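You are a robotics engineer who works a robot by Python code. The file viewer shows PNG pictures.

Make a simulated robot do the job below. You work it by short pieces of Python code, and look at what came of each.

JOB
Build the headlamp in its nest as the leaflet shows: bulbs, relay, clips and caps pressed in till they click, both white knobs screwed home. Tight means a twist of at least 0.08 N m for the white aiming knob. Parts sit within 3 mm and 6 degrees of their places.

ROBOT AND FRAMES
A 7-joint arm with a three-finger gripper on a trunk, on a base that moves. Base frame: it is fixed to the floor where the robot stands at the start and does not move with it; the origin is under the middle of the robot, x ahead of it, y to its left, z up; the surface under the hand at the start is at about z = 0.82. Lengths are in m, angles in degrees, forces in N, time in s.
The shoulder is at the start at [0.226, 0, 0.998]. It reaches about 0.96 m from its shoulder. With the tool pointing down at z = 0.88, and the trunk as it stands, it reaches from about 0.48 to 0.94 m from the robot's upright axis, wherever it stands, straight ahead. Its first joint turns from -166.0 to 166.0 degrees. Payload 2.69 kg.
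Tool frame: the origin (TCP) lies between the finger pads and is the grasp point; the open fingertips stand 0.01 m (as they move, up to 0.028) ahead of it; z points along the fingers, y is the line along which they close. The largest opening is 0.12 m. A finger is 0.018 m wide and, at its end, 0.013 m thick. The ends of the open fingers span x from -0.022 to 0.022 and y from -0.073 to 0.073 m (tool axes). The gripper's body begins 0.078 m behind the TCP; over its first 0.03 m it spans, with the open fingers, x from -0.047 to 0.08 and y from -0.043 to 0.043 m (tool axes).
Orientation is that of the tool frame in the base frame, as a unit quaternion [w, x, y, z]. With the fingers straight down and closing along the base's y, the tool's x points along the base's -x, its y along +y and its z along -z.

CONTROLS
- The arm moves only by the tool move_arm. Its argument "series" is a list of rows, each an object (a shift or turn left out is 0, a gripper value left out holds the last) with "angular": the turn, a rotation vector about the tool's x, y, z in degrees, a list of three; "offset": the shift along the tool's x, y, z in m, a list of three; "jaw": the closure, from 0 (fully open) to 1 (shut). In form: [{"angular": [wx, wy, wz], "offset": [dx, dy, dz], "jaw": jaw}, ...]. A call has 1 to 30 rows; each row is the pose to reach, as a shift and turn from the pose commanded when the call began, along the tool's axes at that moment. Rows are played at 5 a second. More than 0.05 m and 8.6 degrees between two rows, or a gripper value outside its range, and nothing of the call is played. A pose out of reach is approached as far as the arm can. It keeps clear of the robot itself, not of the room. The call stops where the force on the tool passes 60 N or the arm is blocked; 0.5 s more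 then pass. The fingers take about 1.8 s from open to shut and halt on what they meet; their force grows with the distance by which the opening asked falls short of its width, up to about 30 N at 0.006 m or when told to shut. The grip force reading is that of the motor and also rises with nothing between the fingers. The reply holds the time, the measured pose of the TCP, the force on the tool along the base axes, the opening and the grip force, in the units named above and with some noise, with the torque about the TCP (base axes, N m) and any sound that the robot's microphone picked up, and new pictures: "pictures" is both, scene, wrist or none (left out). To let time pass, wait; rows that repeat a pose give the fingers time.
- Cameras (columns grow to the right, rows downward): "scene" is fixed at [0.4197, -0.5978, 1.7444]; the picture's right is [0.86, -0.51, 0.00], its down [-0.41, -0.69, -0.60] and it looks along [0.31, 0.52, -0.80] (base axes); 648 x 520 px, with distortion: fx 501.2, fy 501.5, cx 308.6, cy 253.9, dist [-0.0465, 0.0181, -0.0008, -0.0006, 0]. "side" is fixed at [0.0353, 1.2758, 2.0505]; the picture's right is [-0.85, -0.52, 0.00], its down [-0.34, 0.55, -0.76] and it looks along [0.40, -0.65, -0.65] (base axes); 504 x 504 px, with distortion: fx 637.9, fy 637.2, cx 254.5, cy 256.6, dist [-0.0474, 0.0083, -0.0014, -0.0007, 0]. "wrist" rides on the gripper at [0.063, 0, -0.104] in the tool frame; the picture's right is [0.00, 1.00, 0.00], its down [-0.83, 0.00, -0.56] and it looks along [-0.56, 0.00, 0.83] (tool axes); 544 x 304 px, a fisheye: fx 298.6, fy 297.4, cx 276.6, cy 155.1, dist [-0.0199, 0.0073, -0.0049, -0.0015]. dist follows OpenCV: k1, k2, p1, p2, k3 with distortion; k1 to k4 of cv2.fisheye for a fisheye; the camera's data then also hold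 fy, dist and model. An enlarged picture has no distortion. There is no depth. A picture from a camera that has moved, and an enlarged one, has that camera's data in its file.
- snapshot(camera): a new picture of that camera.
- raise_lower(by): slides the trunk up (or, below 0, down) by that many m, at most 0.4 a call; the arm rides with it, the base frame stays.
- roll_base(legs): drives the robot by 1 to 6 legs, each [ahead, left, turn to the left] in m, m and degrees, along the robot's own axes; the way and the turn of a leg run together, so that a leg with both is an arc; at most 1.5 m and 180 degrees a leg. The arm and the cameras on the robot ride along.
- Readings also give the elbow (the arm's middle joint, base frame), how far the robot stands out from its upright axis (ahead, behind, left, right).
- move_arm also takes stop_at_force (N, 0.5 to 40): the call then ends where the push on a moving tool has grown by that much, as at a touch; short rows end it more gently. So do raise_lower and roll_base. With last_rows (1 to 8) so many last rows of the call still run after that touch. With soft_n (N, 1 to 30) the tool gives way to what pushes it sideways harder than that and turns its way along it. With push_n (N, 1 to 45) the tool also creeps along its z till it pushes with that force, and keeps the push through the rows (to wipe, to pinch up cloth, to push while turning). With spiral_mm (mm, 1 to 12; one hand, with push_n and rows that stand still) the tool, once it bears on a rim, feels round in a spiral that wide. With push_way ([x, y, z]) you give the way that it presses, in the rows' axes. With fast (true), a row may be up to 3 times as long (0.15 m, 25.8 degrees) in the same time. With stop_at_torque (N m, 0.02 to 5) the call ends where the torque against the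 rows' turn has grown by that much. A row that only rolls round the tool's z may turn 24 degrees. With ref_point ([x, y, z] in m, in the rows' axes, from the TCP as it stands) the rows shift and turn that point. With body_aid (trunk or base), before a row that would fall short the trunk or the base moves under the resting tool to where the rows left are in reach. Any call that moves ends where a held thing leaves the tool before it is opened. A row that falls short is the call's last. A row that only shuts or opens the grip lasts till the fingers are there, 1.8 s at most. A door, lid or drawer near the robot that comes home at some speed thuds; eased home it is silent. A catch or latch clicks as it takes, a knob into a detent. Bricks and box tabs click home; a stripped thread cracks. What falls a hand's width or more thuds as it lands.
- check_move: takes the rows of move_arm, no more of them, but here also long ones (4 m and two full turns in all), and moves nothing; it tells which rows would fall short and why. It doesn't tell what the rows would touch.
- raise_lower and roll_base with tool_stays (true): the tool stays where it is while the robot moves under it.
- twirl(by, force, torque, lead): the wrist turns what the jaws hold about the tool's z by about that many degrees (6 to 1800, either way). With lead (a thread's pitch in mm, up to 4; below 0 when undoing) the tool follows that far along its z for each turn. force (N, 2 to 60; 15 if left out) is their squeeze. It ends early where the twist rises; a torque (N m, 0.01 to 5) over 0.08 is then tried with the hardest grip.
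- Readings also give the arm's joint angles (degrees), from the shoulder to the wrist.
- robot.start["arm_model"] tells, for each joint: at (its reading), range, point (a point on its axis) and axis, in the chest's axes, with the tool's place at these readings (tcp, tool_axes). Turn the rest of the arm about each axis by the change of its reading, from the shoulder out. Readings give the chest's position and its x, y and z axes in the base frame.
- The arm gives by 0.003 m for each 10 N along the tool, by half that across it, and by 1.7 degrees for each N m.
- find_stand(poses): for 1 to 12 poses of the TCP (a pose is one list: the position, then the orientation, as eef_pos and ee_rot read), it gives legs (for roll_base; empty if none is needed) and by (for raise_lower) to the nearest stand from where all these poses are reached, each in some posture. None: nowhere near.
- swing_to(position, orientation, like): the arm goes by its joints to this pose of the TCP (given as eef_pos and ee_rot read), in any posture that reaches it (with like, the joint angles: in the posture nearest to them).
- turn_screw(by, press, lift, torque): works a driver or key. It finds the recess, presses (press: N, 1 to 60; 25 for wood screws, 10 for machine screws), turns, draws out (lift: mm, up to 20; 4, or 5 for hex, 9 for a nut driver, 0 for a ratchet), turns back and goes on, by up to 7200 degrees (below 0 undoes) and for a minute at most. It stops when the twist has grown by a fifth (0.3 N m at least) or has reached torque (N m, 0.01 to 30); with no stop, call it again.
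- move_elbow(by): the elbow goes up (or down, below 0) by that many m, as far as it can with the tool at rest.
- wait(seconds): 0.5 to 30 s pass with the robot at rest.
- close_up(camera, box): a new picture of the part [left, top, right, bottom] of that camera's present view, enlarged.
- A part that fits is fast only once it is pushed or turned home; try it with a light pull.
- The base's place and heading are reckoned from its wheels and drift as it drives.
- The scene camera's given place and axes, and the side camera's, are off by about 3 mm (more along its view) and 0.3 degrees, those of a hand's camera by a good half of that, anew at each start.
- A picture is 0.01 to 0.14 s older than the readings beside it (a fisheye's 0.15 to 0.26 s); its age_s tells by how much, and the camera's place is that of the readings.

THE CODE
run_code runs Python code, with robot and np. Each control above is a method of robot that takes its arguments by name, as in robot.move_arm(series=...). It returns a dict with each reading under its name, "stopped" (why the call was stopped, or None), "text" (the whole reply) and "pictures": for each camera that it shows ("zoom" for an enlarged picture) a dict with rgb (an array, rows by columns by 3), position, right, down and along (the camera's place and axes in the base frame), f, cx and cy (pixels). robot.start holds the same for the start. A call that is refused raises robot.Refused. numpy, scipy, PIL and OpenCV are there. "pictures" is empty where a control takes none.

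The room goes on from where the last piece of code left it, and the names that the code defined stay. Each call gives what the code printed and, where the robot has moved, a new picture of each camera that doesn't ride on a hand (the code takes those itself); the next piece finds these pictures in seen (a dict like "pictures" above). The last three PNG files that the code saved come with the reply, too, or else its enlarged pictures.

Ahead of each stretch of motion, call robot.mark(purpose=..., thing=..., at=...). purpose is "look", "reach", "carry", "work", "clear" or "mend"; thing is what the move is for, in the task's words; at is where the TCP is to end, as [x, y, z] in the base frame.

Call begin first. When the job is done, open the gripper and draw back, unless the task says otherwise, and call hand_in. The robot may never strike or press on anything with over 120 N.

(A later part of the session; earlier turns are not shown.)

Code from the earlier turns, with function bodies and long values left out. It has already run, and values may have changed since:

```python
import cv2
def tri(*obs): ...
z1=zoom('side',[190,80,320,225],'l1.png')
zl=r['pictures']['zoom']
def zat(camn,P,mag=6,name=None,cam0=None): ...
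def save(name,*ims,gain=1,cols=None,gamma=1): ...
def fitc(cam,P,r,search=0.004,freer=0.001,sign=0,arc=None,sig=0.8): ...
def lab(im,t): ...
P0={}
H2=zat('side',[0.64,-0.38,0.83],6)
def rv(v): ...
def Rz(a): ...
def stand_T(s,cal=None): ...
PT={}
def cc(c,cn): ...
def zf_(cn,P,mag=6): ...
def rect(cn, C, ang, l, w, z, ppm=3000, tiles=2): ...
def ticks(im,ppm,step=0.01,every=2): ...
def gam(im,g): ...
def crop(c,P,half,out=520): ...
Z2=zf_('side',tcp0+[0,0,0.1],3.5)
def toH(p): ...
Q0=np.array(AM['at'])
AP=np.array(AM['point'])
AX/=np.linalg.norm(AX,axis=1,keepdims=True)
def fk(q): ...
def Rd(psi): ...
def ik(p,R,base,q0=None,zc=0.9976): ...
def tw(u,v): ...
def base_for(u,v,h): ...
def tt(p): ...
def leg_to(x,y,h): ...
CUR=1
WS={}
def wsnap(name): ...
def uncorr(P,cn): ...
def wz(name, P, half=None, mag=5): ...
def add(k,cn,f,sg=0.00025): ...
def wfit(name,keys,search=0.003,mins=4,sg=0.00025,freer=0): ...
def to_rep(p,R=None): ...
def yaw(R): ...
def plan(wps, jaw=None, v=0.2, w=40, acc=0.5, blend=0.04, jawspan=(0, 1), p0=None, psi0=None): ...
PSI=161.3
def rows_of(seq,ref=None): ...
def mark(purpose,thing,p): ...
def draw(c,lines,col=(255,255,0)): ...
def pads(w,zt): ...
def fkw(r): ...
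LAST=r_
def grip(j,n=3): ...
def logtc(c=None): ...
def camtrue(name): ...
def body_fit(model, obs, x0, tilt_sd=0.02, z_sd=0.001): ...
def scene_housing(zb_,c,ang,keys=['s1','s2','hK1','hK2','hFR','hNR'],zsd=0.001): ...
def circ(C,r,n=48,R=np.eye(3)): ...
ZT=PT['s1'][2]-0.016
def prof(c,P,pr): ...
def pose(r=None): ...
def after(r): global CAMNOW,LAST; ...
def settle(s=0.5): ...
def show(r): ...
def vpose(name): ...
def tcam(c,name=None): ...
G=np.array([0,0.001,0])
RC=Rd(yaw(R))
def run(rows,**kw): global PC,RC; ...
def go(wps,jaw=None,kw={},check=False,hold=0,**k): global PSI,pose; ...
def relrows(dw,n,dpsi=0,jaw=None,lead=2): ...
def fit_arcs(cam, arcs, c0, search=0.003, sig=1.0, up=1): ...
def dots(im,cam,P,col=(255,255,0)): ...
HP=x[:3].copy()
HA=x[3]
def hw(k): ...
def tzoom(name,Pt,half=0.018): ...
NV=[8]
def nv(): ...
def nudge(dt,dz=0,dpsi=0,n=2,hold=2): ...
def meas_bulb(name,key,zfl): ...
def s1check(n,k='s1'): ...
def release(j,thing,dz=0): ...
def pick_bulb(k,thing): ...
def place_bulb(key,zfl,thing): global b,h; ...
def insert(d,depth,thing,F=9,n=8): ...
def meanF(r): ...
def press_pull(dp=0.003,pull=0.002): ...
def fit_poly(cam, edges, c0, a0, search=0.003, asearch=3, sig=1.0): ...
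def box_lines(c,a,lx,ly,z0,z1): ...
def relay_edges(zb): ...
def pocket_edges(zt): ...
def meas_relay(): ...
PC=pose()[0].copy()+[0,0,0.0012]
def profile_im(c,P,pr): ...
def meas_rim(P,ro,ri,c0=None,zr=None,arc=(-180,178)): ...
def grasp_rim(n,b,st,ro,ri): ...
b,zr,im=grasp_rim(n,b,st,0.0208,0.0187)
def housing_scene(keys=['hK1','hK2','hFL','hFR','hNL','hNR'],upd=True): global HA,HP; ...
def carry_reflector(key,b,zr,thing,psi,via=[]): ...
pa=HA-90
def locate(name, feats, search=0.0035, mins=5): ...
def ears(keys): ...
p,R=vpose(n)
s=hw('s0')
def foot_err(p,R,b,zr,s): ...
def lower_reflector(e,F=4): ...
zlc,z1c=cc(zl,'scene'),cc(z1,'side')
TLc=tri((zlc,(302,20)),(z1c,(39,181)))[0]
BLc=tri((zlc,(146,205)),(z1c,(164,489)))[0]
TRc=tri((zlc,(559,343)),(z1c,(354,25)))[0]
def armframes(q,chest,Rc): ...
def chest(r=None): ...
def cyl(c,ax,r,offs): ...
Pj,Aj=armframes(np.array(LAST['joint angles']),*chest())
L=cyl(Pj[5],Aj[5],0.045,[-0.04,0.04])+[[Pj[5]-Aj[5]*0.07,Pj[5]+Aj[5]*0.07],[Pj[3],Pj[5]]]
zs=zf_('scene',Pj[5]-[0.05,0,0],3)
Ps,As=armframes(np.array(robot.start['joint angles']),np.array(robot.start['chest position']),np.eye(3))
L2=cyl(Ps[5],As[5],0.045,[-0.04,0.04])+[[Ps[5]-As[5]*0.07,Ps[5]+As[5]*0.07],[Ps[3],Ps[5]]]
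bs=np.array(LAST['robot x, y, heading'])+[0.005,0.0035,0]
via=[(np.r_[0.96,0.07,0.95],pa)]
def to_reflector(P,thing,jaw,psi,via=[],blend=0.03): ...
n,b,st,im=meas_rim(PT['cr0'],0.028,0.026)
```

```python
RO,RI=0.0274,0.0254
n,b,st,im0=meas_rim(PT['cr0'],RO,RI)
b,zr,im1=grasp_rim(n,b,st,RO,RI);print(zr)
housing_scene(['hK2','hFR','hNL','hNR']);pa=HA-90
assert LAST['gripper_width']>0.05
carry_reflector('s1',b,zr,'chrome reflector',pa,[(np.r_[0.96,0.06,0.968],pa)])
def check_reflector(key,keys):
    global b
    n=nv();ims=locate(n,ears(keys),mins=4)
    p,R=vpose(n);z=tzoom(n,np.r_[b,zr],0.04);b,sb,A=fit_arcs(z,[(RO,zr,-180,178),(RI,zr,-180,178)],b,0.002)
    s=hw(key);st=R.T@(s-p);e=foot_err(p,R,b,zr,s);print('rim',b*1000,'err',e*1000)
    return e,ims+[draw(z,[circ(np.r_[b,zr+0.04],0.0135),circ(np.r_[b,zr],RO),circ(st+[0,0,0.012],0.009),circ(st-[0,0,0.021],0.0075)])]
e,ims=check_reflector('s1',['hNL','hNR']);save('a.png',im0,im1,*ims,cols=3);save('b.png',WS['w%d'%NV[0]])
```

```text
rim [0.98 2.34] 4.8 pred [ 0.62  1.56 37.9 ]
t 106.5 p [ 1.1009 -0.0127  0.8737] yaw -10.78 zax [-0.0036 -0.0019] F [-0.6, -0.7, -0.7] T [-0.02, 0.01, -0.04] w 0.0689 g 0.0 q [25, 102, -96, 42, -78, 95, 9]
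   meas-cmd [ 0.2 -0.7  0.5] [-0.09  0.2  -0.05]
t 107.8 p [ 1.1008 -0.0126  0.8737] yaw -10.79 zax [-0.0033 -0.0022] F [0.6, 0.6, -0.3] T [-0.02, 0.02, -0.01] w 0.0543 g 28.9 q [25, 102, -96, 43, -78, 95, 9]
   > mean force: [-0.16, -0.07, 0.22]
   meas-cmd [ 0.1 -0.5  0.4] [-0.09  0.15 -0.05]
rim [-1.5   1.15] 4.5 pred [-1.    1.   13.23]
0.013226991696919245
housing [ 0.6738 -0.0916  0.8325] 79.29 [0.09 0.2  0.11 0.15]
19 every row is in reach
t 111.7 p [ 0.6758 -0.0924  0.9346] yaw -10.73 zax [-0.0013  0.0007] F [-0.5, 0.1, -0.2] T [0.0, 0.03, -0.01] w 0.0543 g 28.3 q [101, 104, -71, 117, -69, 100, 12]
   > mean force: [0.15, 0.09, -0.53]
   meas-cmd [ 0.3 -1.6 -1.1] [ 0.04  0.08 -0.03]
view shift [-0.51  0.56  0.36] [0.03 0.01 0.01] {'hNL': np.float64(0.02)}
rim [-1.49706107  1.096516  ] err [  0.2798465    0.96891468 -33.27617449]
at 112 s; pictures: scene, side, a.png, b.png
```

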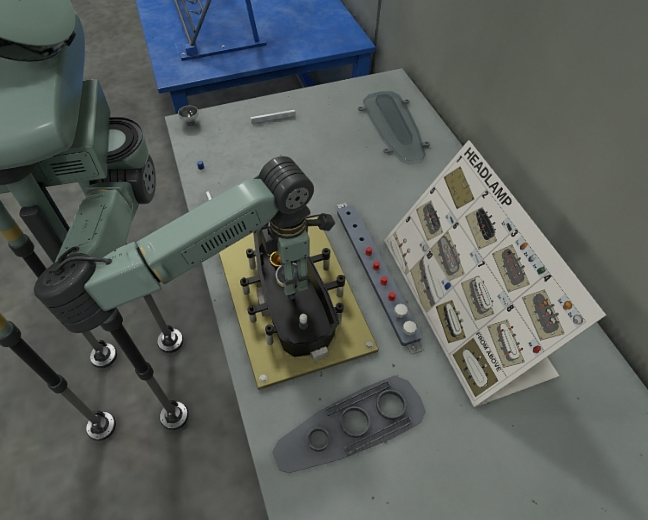

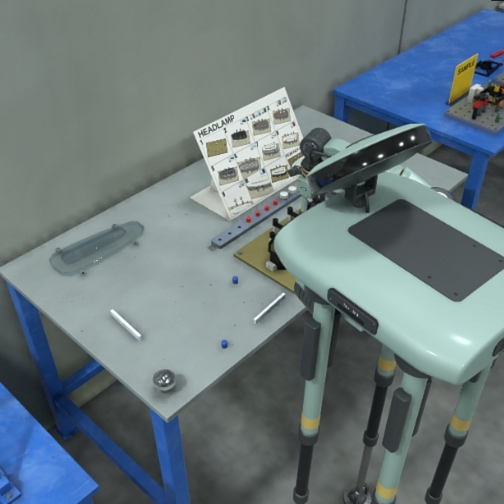

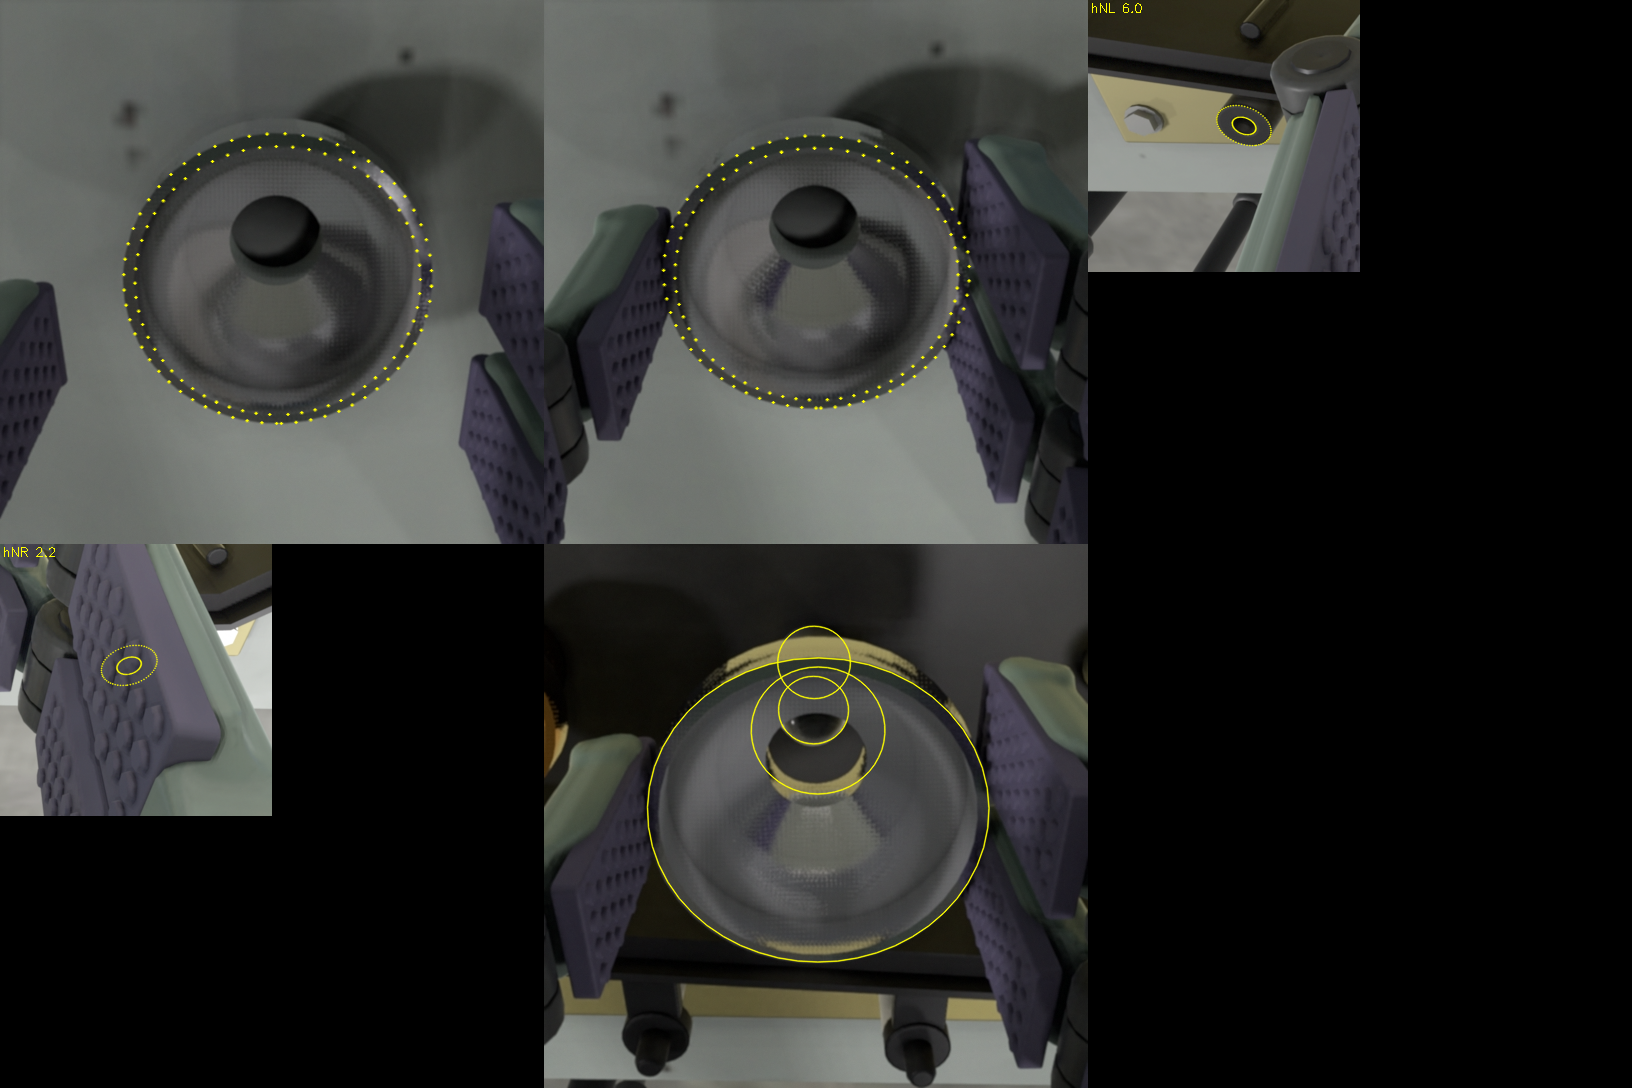

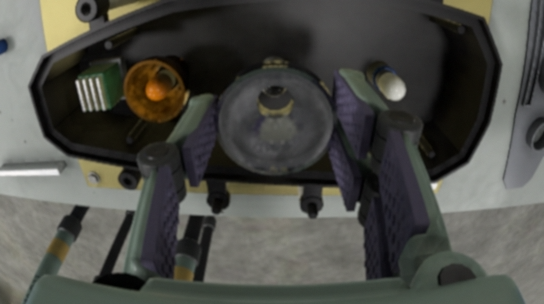

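```python
r=lower_reflector(e)
d_=pose()[0][2]-zr-0.04-HP[2]-0.004
n=nv();im0=gam(tzoom(n,np.r_[b,zr],0.04)['rgb'],.7)
assert abs(d_)<0.002
release(0.485,'chrome reflector',0.0005)
to_reflector(PT['cr1'],'chrome reflector',0.42,40,[(np.r_[0.80,0.24,0.95],15)],blend=0.06)
n,b,st,im=meas_rim(PT['cr1'],RO,RI)
save('a.png',im0,im,zat('scene',hw('s1')+[0,0,0.03]))
```

```text
t 114.5 p [ 0.6745 -0.0902  0.8898] yaw -10.73 zax [-0.0011  0.0006] F [0.1, -1.0, 0.6] T [0.01, 0.0, -0.02] w 0.0543 g 28.4 q [101, 100, -76, 120, -74, 97, 13]
   > stopped in row 10: the force on the tool changed by as much as was asked; the commanded pose now lies on the row's line, as far along as the tool got
   meas-cmd [0. 0. 0.] [ 0.03  0.05 -0.02]
foot above floor 0.09554344673268558
t 115.0 p [ 0.6755 -0.0887  0.888 ] yaw -10.87 zax [0.0005 0.0015] F [-0.8, -1.2, 0.0] T [-0.01, -0.04, 0.0] w 0.0615 g 0.0 q [101, 100, -76, 120, -74, 97, 13]
   meas-cmd [ 1.   1.5 -1.3] [ 0.08 -0.05 -0.16]
22 every row is in reach
t 119.5 p [0.7126 0.5734 0.899 ] yaw 40.24 zax [ 0.0004 -0.0009] F [-0.2, 0.0, 0.3] T [0.03, 0.0, 0.01] w 0.0695 g 0.0 q [-9, 107, -78, 119, -69, 92, 70]
   > mean force: [-0.11, -0.09, -0.63]
   meas-cmd [0.9 0.6 1. ] [-0.05 -0.02  0.24]
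rim [0.53 1.3 ] 4.5 pred [-1.03  0.84 38.57]
at 120 s; pictures: scene, side, a.png
```

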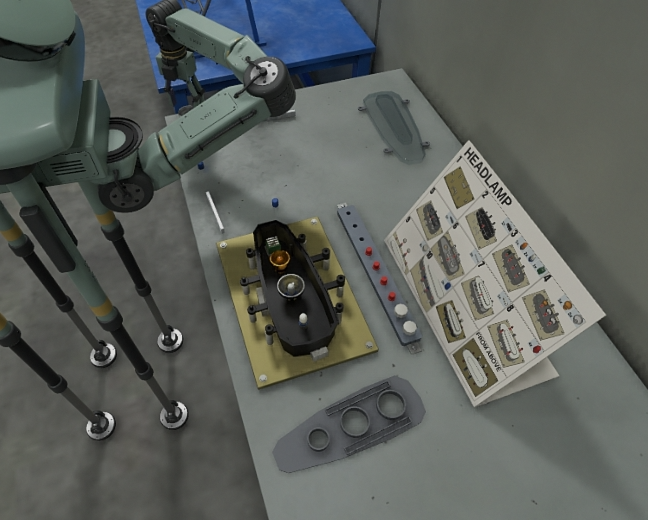

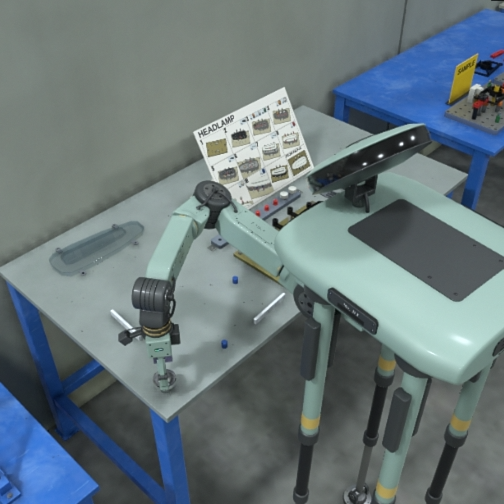

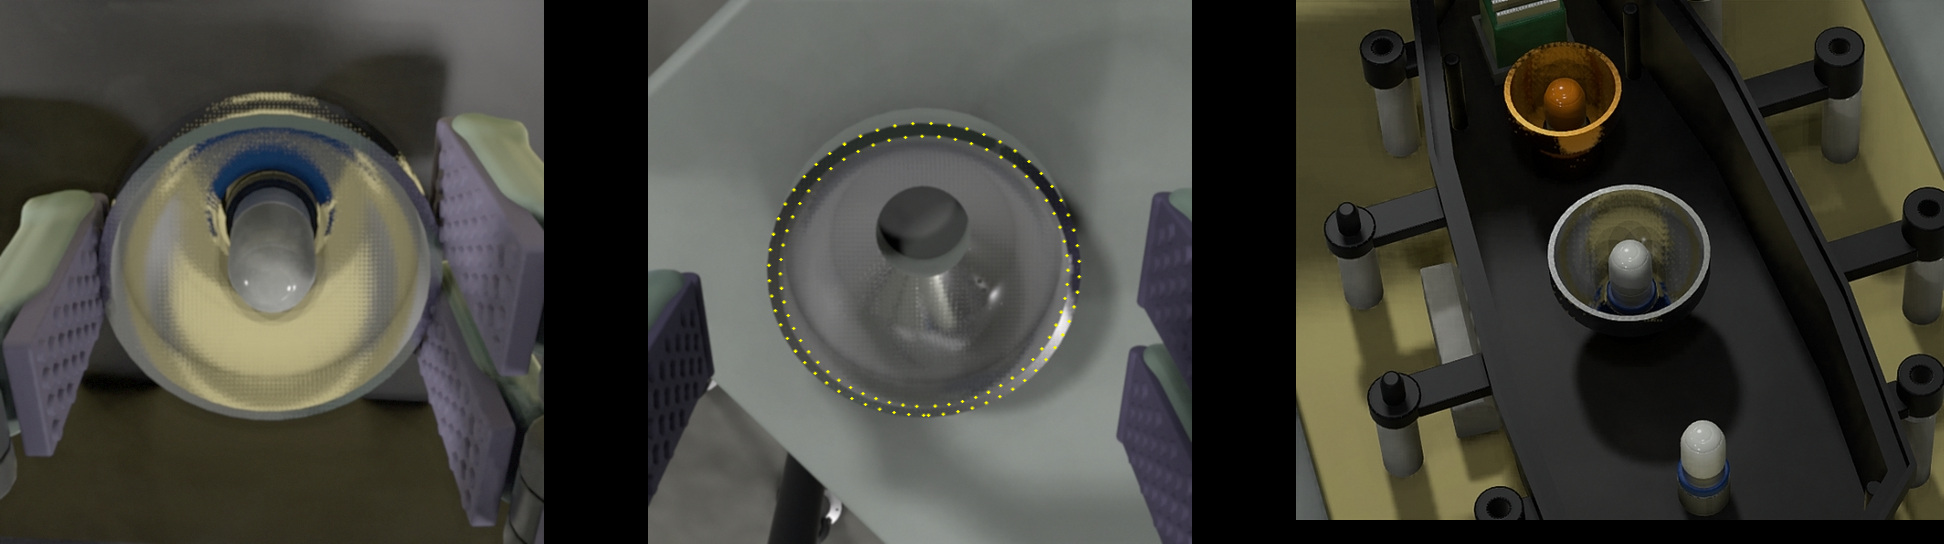

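```python
b,zr,im1=grasp_rim(n,b,st,RO,RI);print(zr)
housing_scene()
assert LAST['gripper_width']>0.05
carry_reflector('s2',b,zr,'chrome reflector',HA,[(np.r_[0.80,0.24,0.968],58)])
e,ims=check_reflector('s2',['hFR','hNR','hK2']);save('a.png',im1,*ims,cols=3);save('b.png',WS['w%d'%NV[0]])
```

```text
t 120.6 p [0.7137 0.5735 0.8725] yaw 40.24 zax [ 0.0022 -0.0006] F [0.1, -0.1, -0.5] T [0.03, -0.04, -0.04] w 0.0695 g 0.1 q [-9, 106, -81, 120, -72, 90, 71]
   meas-cmd [ 0.4 -0.1 -0.1] [-0.03 -0.12  0.21]
t 122.0 p [0.7146 0.5746 0.8745] yaw 40.17 zax [ 0.0018 -0.0013] F [-0.4, 0.7, 0.3] T [-0.01, 0.02, 0.05] w 0.0543 g 28.4 q [-9, 106, -81, 120, -72, 90, 71]
   > mean force: [-0.23, 0.25, 0.19]
   meas-cmd [1.2 1.  1.9] [-0.06 -0.08  0.1 ]
rim [-1.64  1.28] 4.2 pred [-1.    1.   14.02]
0.014015276532311528
housing [ 0.6739 -0.0909  0.8325] 79.34 [0.07 0.06 0.14 0.24 0.09 0.11]
26 every row is in reach
t 127.3 p [ 0.6587 -0.1627  0.9345] yaw 79.43 zax [ 0.0029 -0.0009] F [0.3, -0.3, -0.6] T [0.01, 0.01, -0.02] w 0.0543 g 29.0 q [102, 103, -74, 107, -73, 101, -90]
   > mean force: [-0.1, -0.17, -0.28]
   meas-cmd [-0.2  1.  -1.9] [-0.05 -0.16  0.09]
view shift [-0.66  0.25  0.98] [ 0.01 -0.03 -0.1 ] {'hNR': np.float64(0.06), 'hK2': np.float64(0.06)}
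rim [-1.69139303  1.49115645] err [  0.46794361  -1.17499884 -33.06095978]
at 127 s; pictures: scene, side, a.png, b.png
```

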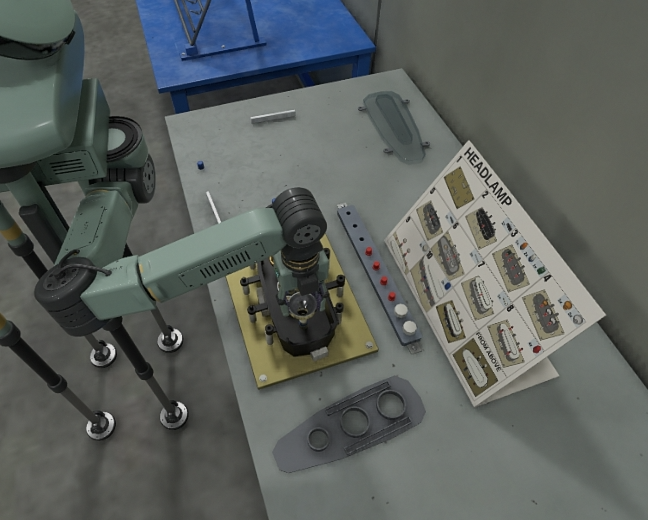

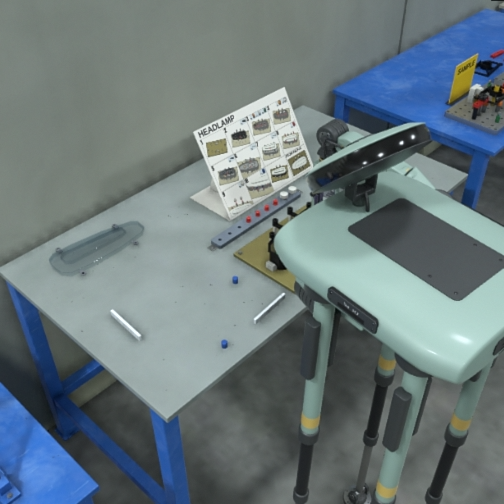

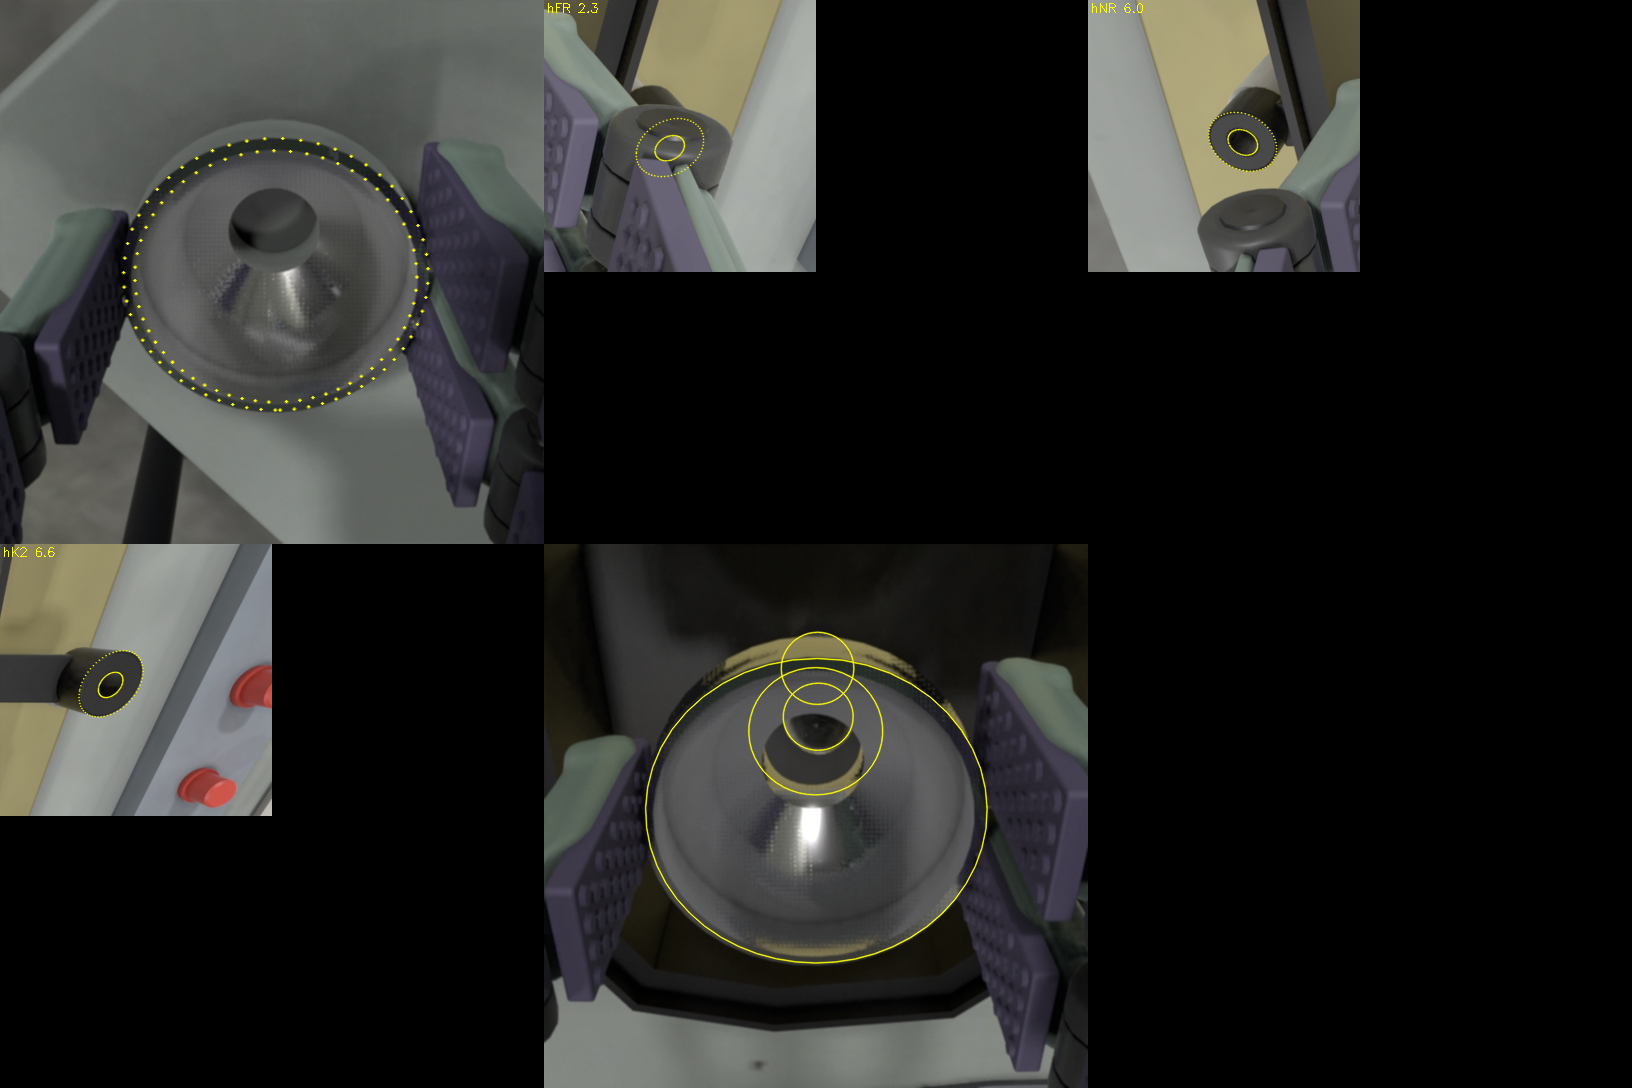

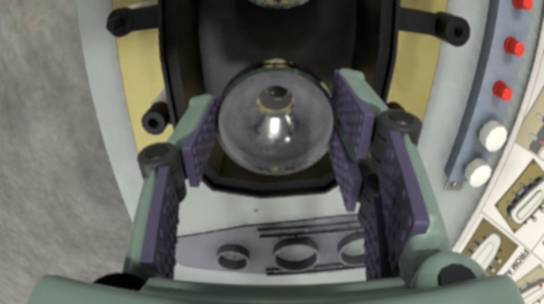

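```python
r=lower_reflector(e)
n=nv();im0=gam(tzoom(n,np.r_[b,zr],0.04)['rgb'],.7)
d=PT['bz0']-PT['bz1'];ba=np.degrees(np.arctan2(d[1],d[0]));print(ba,np.linalg.norm(d),PT['bz1'],PT['bz1'][2]-ZT)
f=fitc(zf_('scene',P0['bz2']),np.r_[P0['bz2'][:2]+[-.002,0],PT['bz1'][2]],0.0244,search=0.004,sign=-1,freer=0);PT2=f['C'];print(Rz(-ba)@(PT2-PT['bz1']))
d=PT['bz0']-PT2;ba=np.degrees(np.arctan2(d[1],d[0]));print(ba)
save('a.png',ticks(gam(rect('scene',PT['bz1'],ba,0.34,0.13,ZT+0.003,3500),.8),3500))
save('b.png',ticks(gam(rect(cc(H2,'side'),PT['bz1'],ba,0.34,0.13,ZT+0.003,3500),.8),3500))
save('c.png',im0)
```

```text
t 129.4 p [ 0.6575 -0.1657  0.9077] yaw 79.51 zax [ 0.0041 -0.0002] F [0.8, 0.4, 0.8] T [-0.03, -0.05, -0.01] w 0.0543 g 28.5 q [102, 101, -77, 108, -76, 99, -90]
   > stopped in row 8: the force on the tool changed by as much as was asked; the commanded pose now lies on the row's line, as far along as the tool got
   meas-cmd [0. 0. 0.] [-0.   -0.21  0.16]
foot above floor 17.196665586911244
174.49209443565434 0.07402036079493471 [ 0.64280742 -0.38276416  0.83543404] 0.014982605090005818
[-7.59718222e-02 -2.17163149e-05  0.00000000e+00]
174.5003898891618
at 129 s; pictures: scene, side, a.png, b.png, c.png
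```

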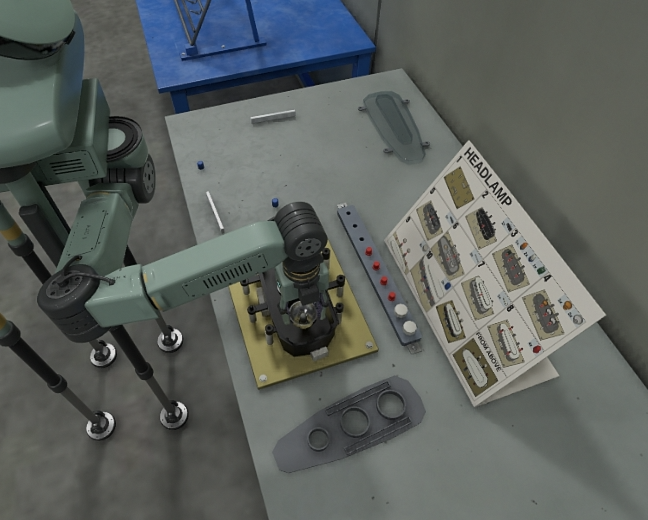

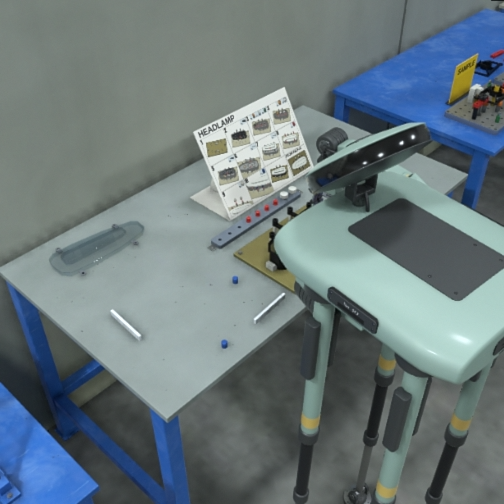

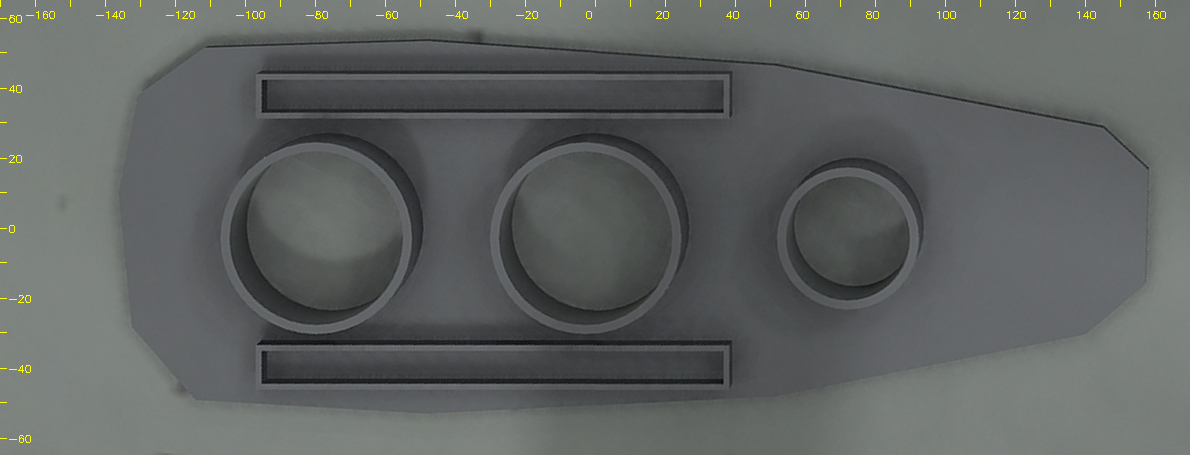

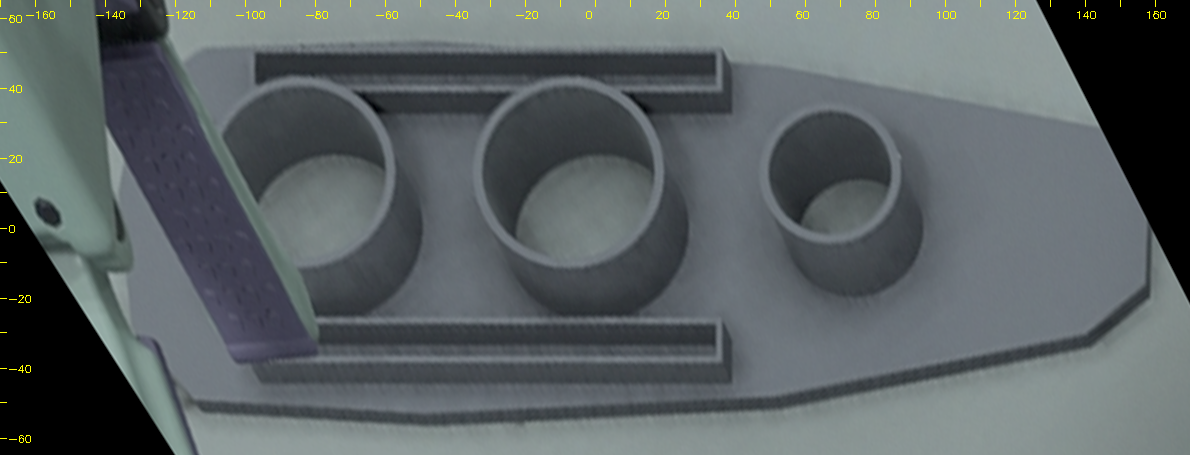

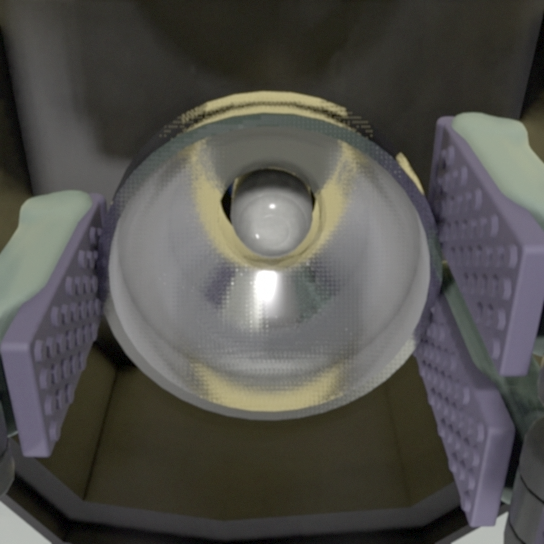

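```python
e,ims=check_reflector('s2',['hNR','hK2','hFR']);save('a.png',*ims,gam(crop(zf_('scene',hw('s2')),hw('s2')+[0,0,0.03],130)['rgb'],.7),cols=3)
```

```text
view shift [ 0.69  0.55 -0.75] [ 0.01 -0.06 -0.16] {'hNR': np.float64(0.08), 'hK2': np.float64(0.06)}
rim [-2.18283986  0.62587695] err [ 1.14056963  1.85943487 -4.47418379]
at 129 s; pictures: a.png
```

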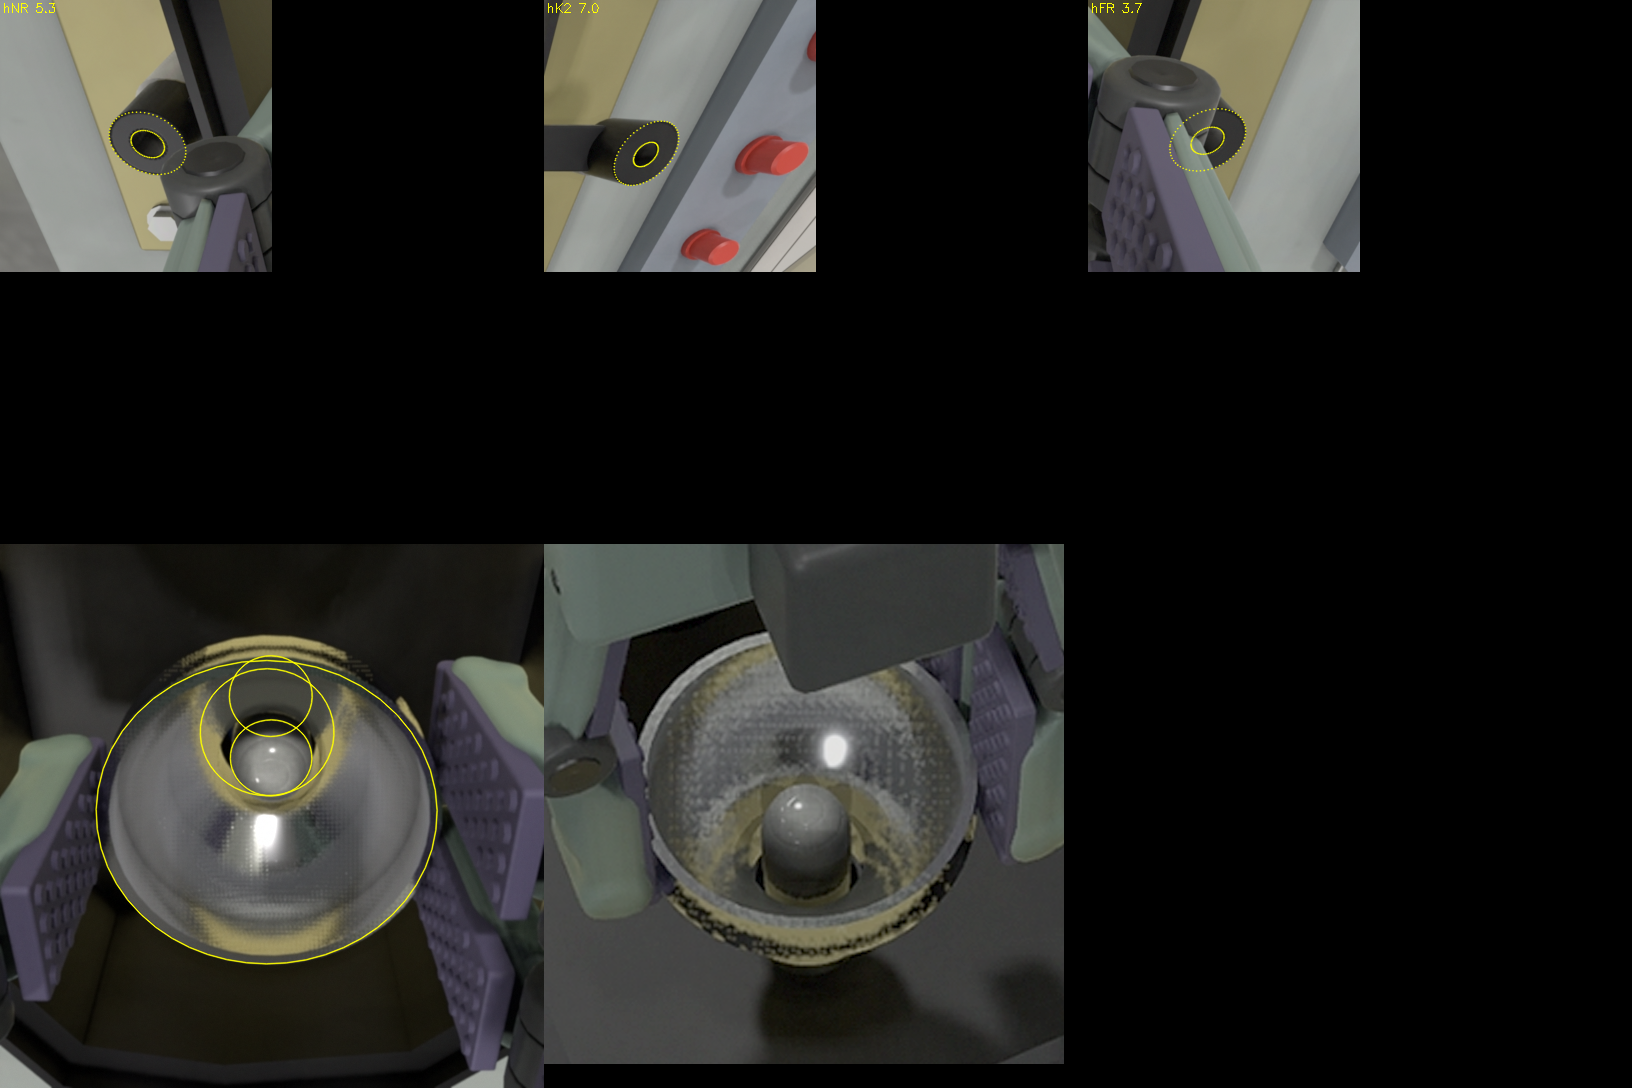

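```python
mark('carry','chrome reflector',pose()[0]+[e[0],e[1],-0.0165])
rows=relrows([e[0]*0.8,e[1]*0.8,0.0005],3,lead=1)
base_=np.array(rows[-1]['offset']);rows+=[dict(offset=[float(x) for x in base_+RC.T@[0,0,-0.020*i/7]]) for i in range(1,8)]
run(rows,stop_at_force=4);print('foot above floor',(pose()[0][2]-zr-0.04-HP[2]-0.004)*1000)
e,ims=check_reflector('s2',['hNR','hK2']);save('a.png',ims[-1],gam(crop(zf_('scene',hw('s2')),hw('s2')+[0,0,0.03],130)['rgb'],.7))
```

```text
t 132.1 p [ 0.6597 -0.1632  0.8883] yaw 79.40 zax [ 0.0046 -0.0017] F [-0.8, 0.0, 0.6] T [-0.03, -0.04, 0.01] w 0.0543 g 28.5 q [102, 100, -78, 109, -77, 98, -89]
   > stopped in row 10: the force on the tool changed by as much as was asked; the commanded pose now lies on the row's line, as far along as the tool got
   meas-cmd [0. 0. 0.] [-0.09 -0.21  0.03]
foot above floor -2.210962661451595
view shift [-0.49 -0.08  2.82] [ 0.02 -0.03 -0.06] {'hNR': np.float64(0.06), 'hK2': np.float64(0.06)}
rim [-2.34182981  0.75444435] err [-6.70004624e-03  1.80639007e-01  1.13579279e+01]
at 132 s; pictures: scene, side, a.png
```

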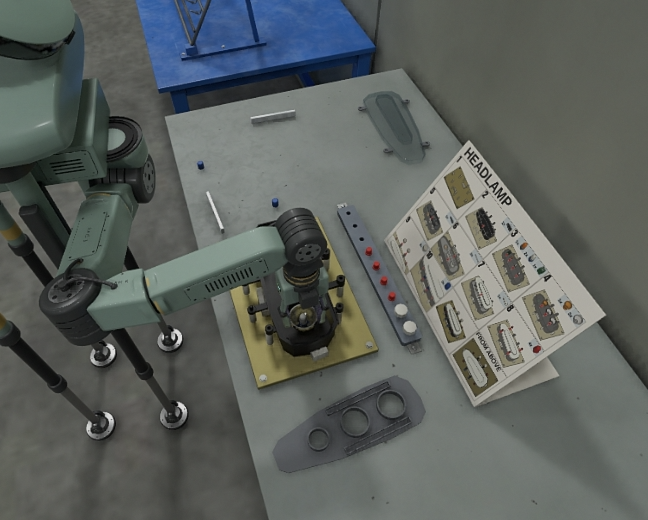

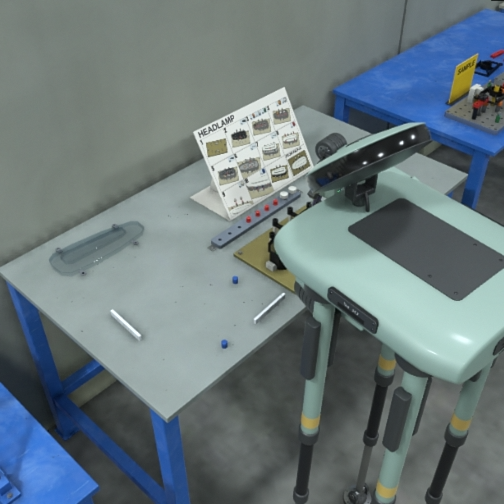

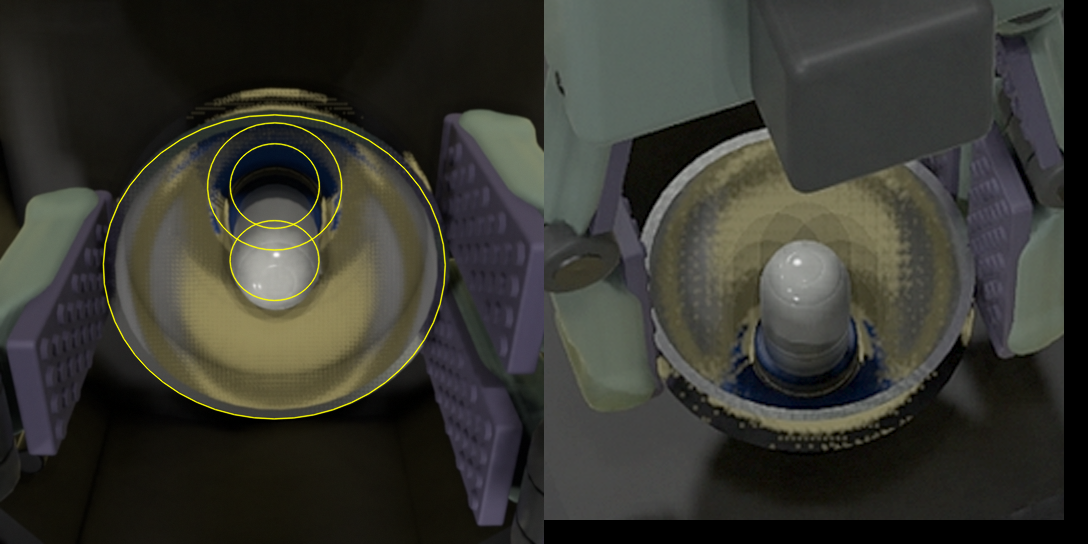

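```python
PC=vpose('w%d'%NV[0])[0].copy()
release(0.485,'chrome reflector',0.0005)
BZ={'bz0':np.array([0.074,0,0.015]),'bz1':np.array([0,0,0.015]),'bz2':np.array([-0.076,0,0.015])}
BR={'bz0':(0.0174,0.0198),'bz1':(0.0244,0.027),'bz2':(0.0244,0.027)}
bzp=np.r_[PT['bz1'][:2],ZT]
psi=ba-90
tg_=np.r_[bzp[:2],0.873]-Rd(psi)@[-0.001,0.001,0]
mark('reach','bezel',np.r_[tg_[:2],ZT+0.031])
go([(np.r_[PC[:2],0.95],PSI),(np.r_[tg_[:2],0.945],psi),(tg_,psi)],blend=0.035,hold=2,check=True)
n=nv()
def bzfeat(p,a): return [(k,p+Rz(a)@BZ[k],[(BR[k][0],0),(BR[k][1],0)]) for k in BZ]
ims=locate(n,bzfeat(bzp,ba),mins=3.5)
p,R=vpose(n);print(R.T@(bzp+BZ['bz1']-p));save('a.png',*ims);save('b.png',WS[n],zat('scene',hw('s1')+[0,0,0.03],4))
```

```text
t 132.7 p [ 0.66   -0.1638  0.8891] yaw 79.45 zax [ 0.004  -0.0014] F [-0.4, 0.3, 1.1] T [0.01, -0.03, 0.03] w 0.0617 g 0.1 q [102, 99, -78, 110, -77, 98, -89]
   meas-cmd [ 0.8 -0.5 -1.4] [-0.06 -0.14  0.08]
13 every row is in reach
t 135.3 p [ 0.6408 -0.3821  0.8727] yaw 84.42 zax [-0.001   0.0023] F [-0.6, 0.6, -0.3] T [0.03, -0.01, 0.01] w 0.0617 g 0.0 q [85, 99, -87, 57, -84, 97, -130]
   > mean force: [0.24, 0.05, -0.14]
   meas-cmd [-1.1 -0.4 -0.3] [ 0.13  0.06 -0.08]
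view shift [-0.45 -0.22  1.17] [-0.   -0.04 -0.01] {'bz0': np.float64(0.02), 'bz1': np.float64(0.08), 'bz2': np.float64(0.08)}
[-0.00027387  0.00245708  0.03837356]
at 135 s; pictures: scene, side, a.png, b.png
```

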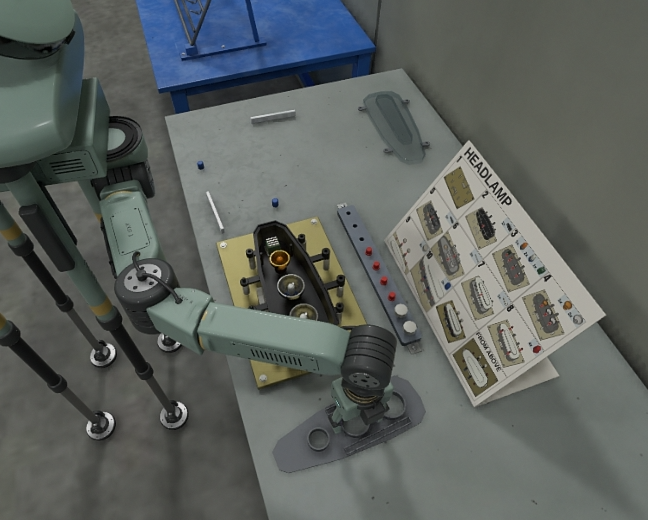

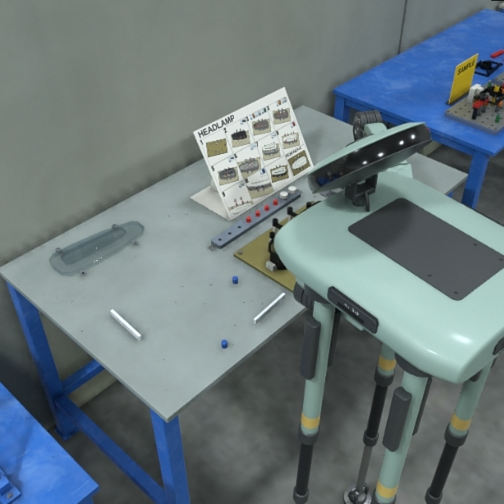

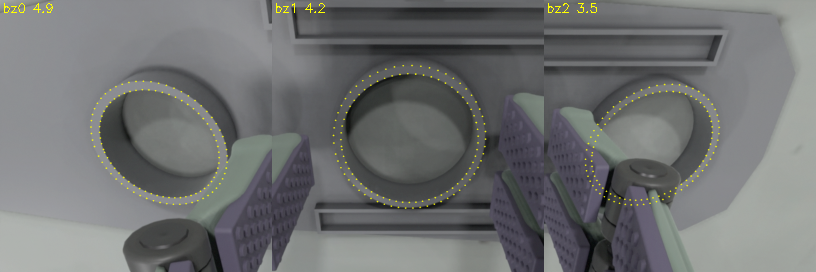

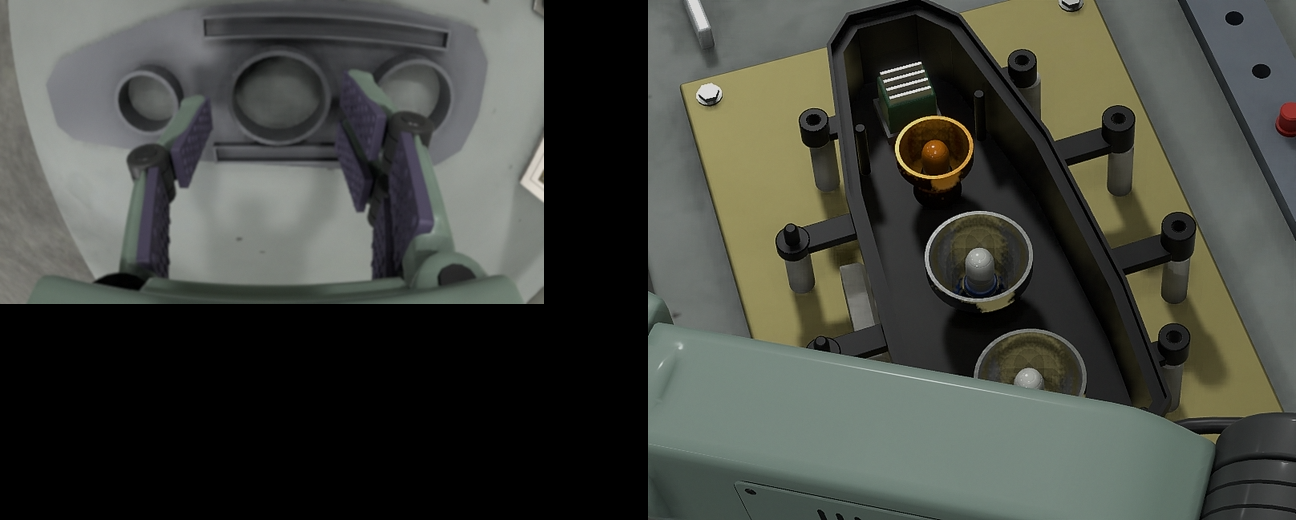

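```python
st=R.T@(bzp+BZ['bz1']-p);dw=R@np.r_[(st[:2]-[-0.001,0.001])*0.8,0];dw[2]=-(st[2]-0.016)
run(relrows(dw,5),stop_at_force=3);grip(1.0)
def bezel_in_tool(n,z0):
    obs=[];ims=[]
    for k in BZ:
        Pt=np.r_[-0.001,0.001-BZ[k][0],z0];z=tzoom(n,Pt,0.04)
        arc=(-180,177) if k=='bz1' else (-130,60) if k=='bz0' else (-30,130)
        b,sb,A=fit_arcs(z,[(r,z0)+arc for r in BR[k]],Pt,0.004);C=np.r_[b,z0]
        obs.append((k,dict(o=z['position'],dir=(C-z['position'])/np.linalg.norm(C-z['position']))));ims.append(lab(cv2.resize(dots(z['rgb'],z,A),(360,360),interpolation=cv2.INTER_AREA),'%s %.1f'%(k,sb)))
    x,e=body_fit({k:v*[1,1,0] for k,v in BZ.items()},obs,np.r_[-0.001,0.001,z0,-90],tilt_sd=0.003);print('bezel in tool',(x[:3]*1000).round(2),round(x[3],2),np.degrees(x[4:]).round(2),e.round(2));return x,ims
n=nv();xb,ims=bezel_in_tool(n,0.016);save('a.png',*ims);save('b.png',WS[n])
```

```text
t 136.7 p [ 0.6433 -0.3837  0.8502] yaw 84.44 zax [0.0013 0.0014] F [1.5, 0.3, -0.9] T [0.0, -0.02, 0.03] w 0.0617 g 0.0 q [85, 97, -88, 58, -84, 95, -130]
   meas-cmd [ 0.4 -2.4 -0.4] [ 0.06 -0.08 -0.05]
t 137.9 p [ 0.6439 -0.3824  0.8503] yaw 84.29 zax [0.0018 0.0019] F [0.6, 0.6, 0.1] T [0.04, 0.2, -0.07] w 0.0529 g 28.9 q [85, 97, -88, 58, -84, 95, -130]
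   > mean force: [-0.35, -0.09, 0.13]
   meas-cmd [ 0.9 -0.6 -0.2] [ 0.08 -0.1  -0.19]
bezel in tool [ 0.14  1.13 16.14] -90.25 [ 0.05 -0.  ] [0.04 0.09 0.06]
at 138 s; pictures: scene, side, a.png, b.png
```

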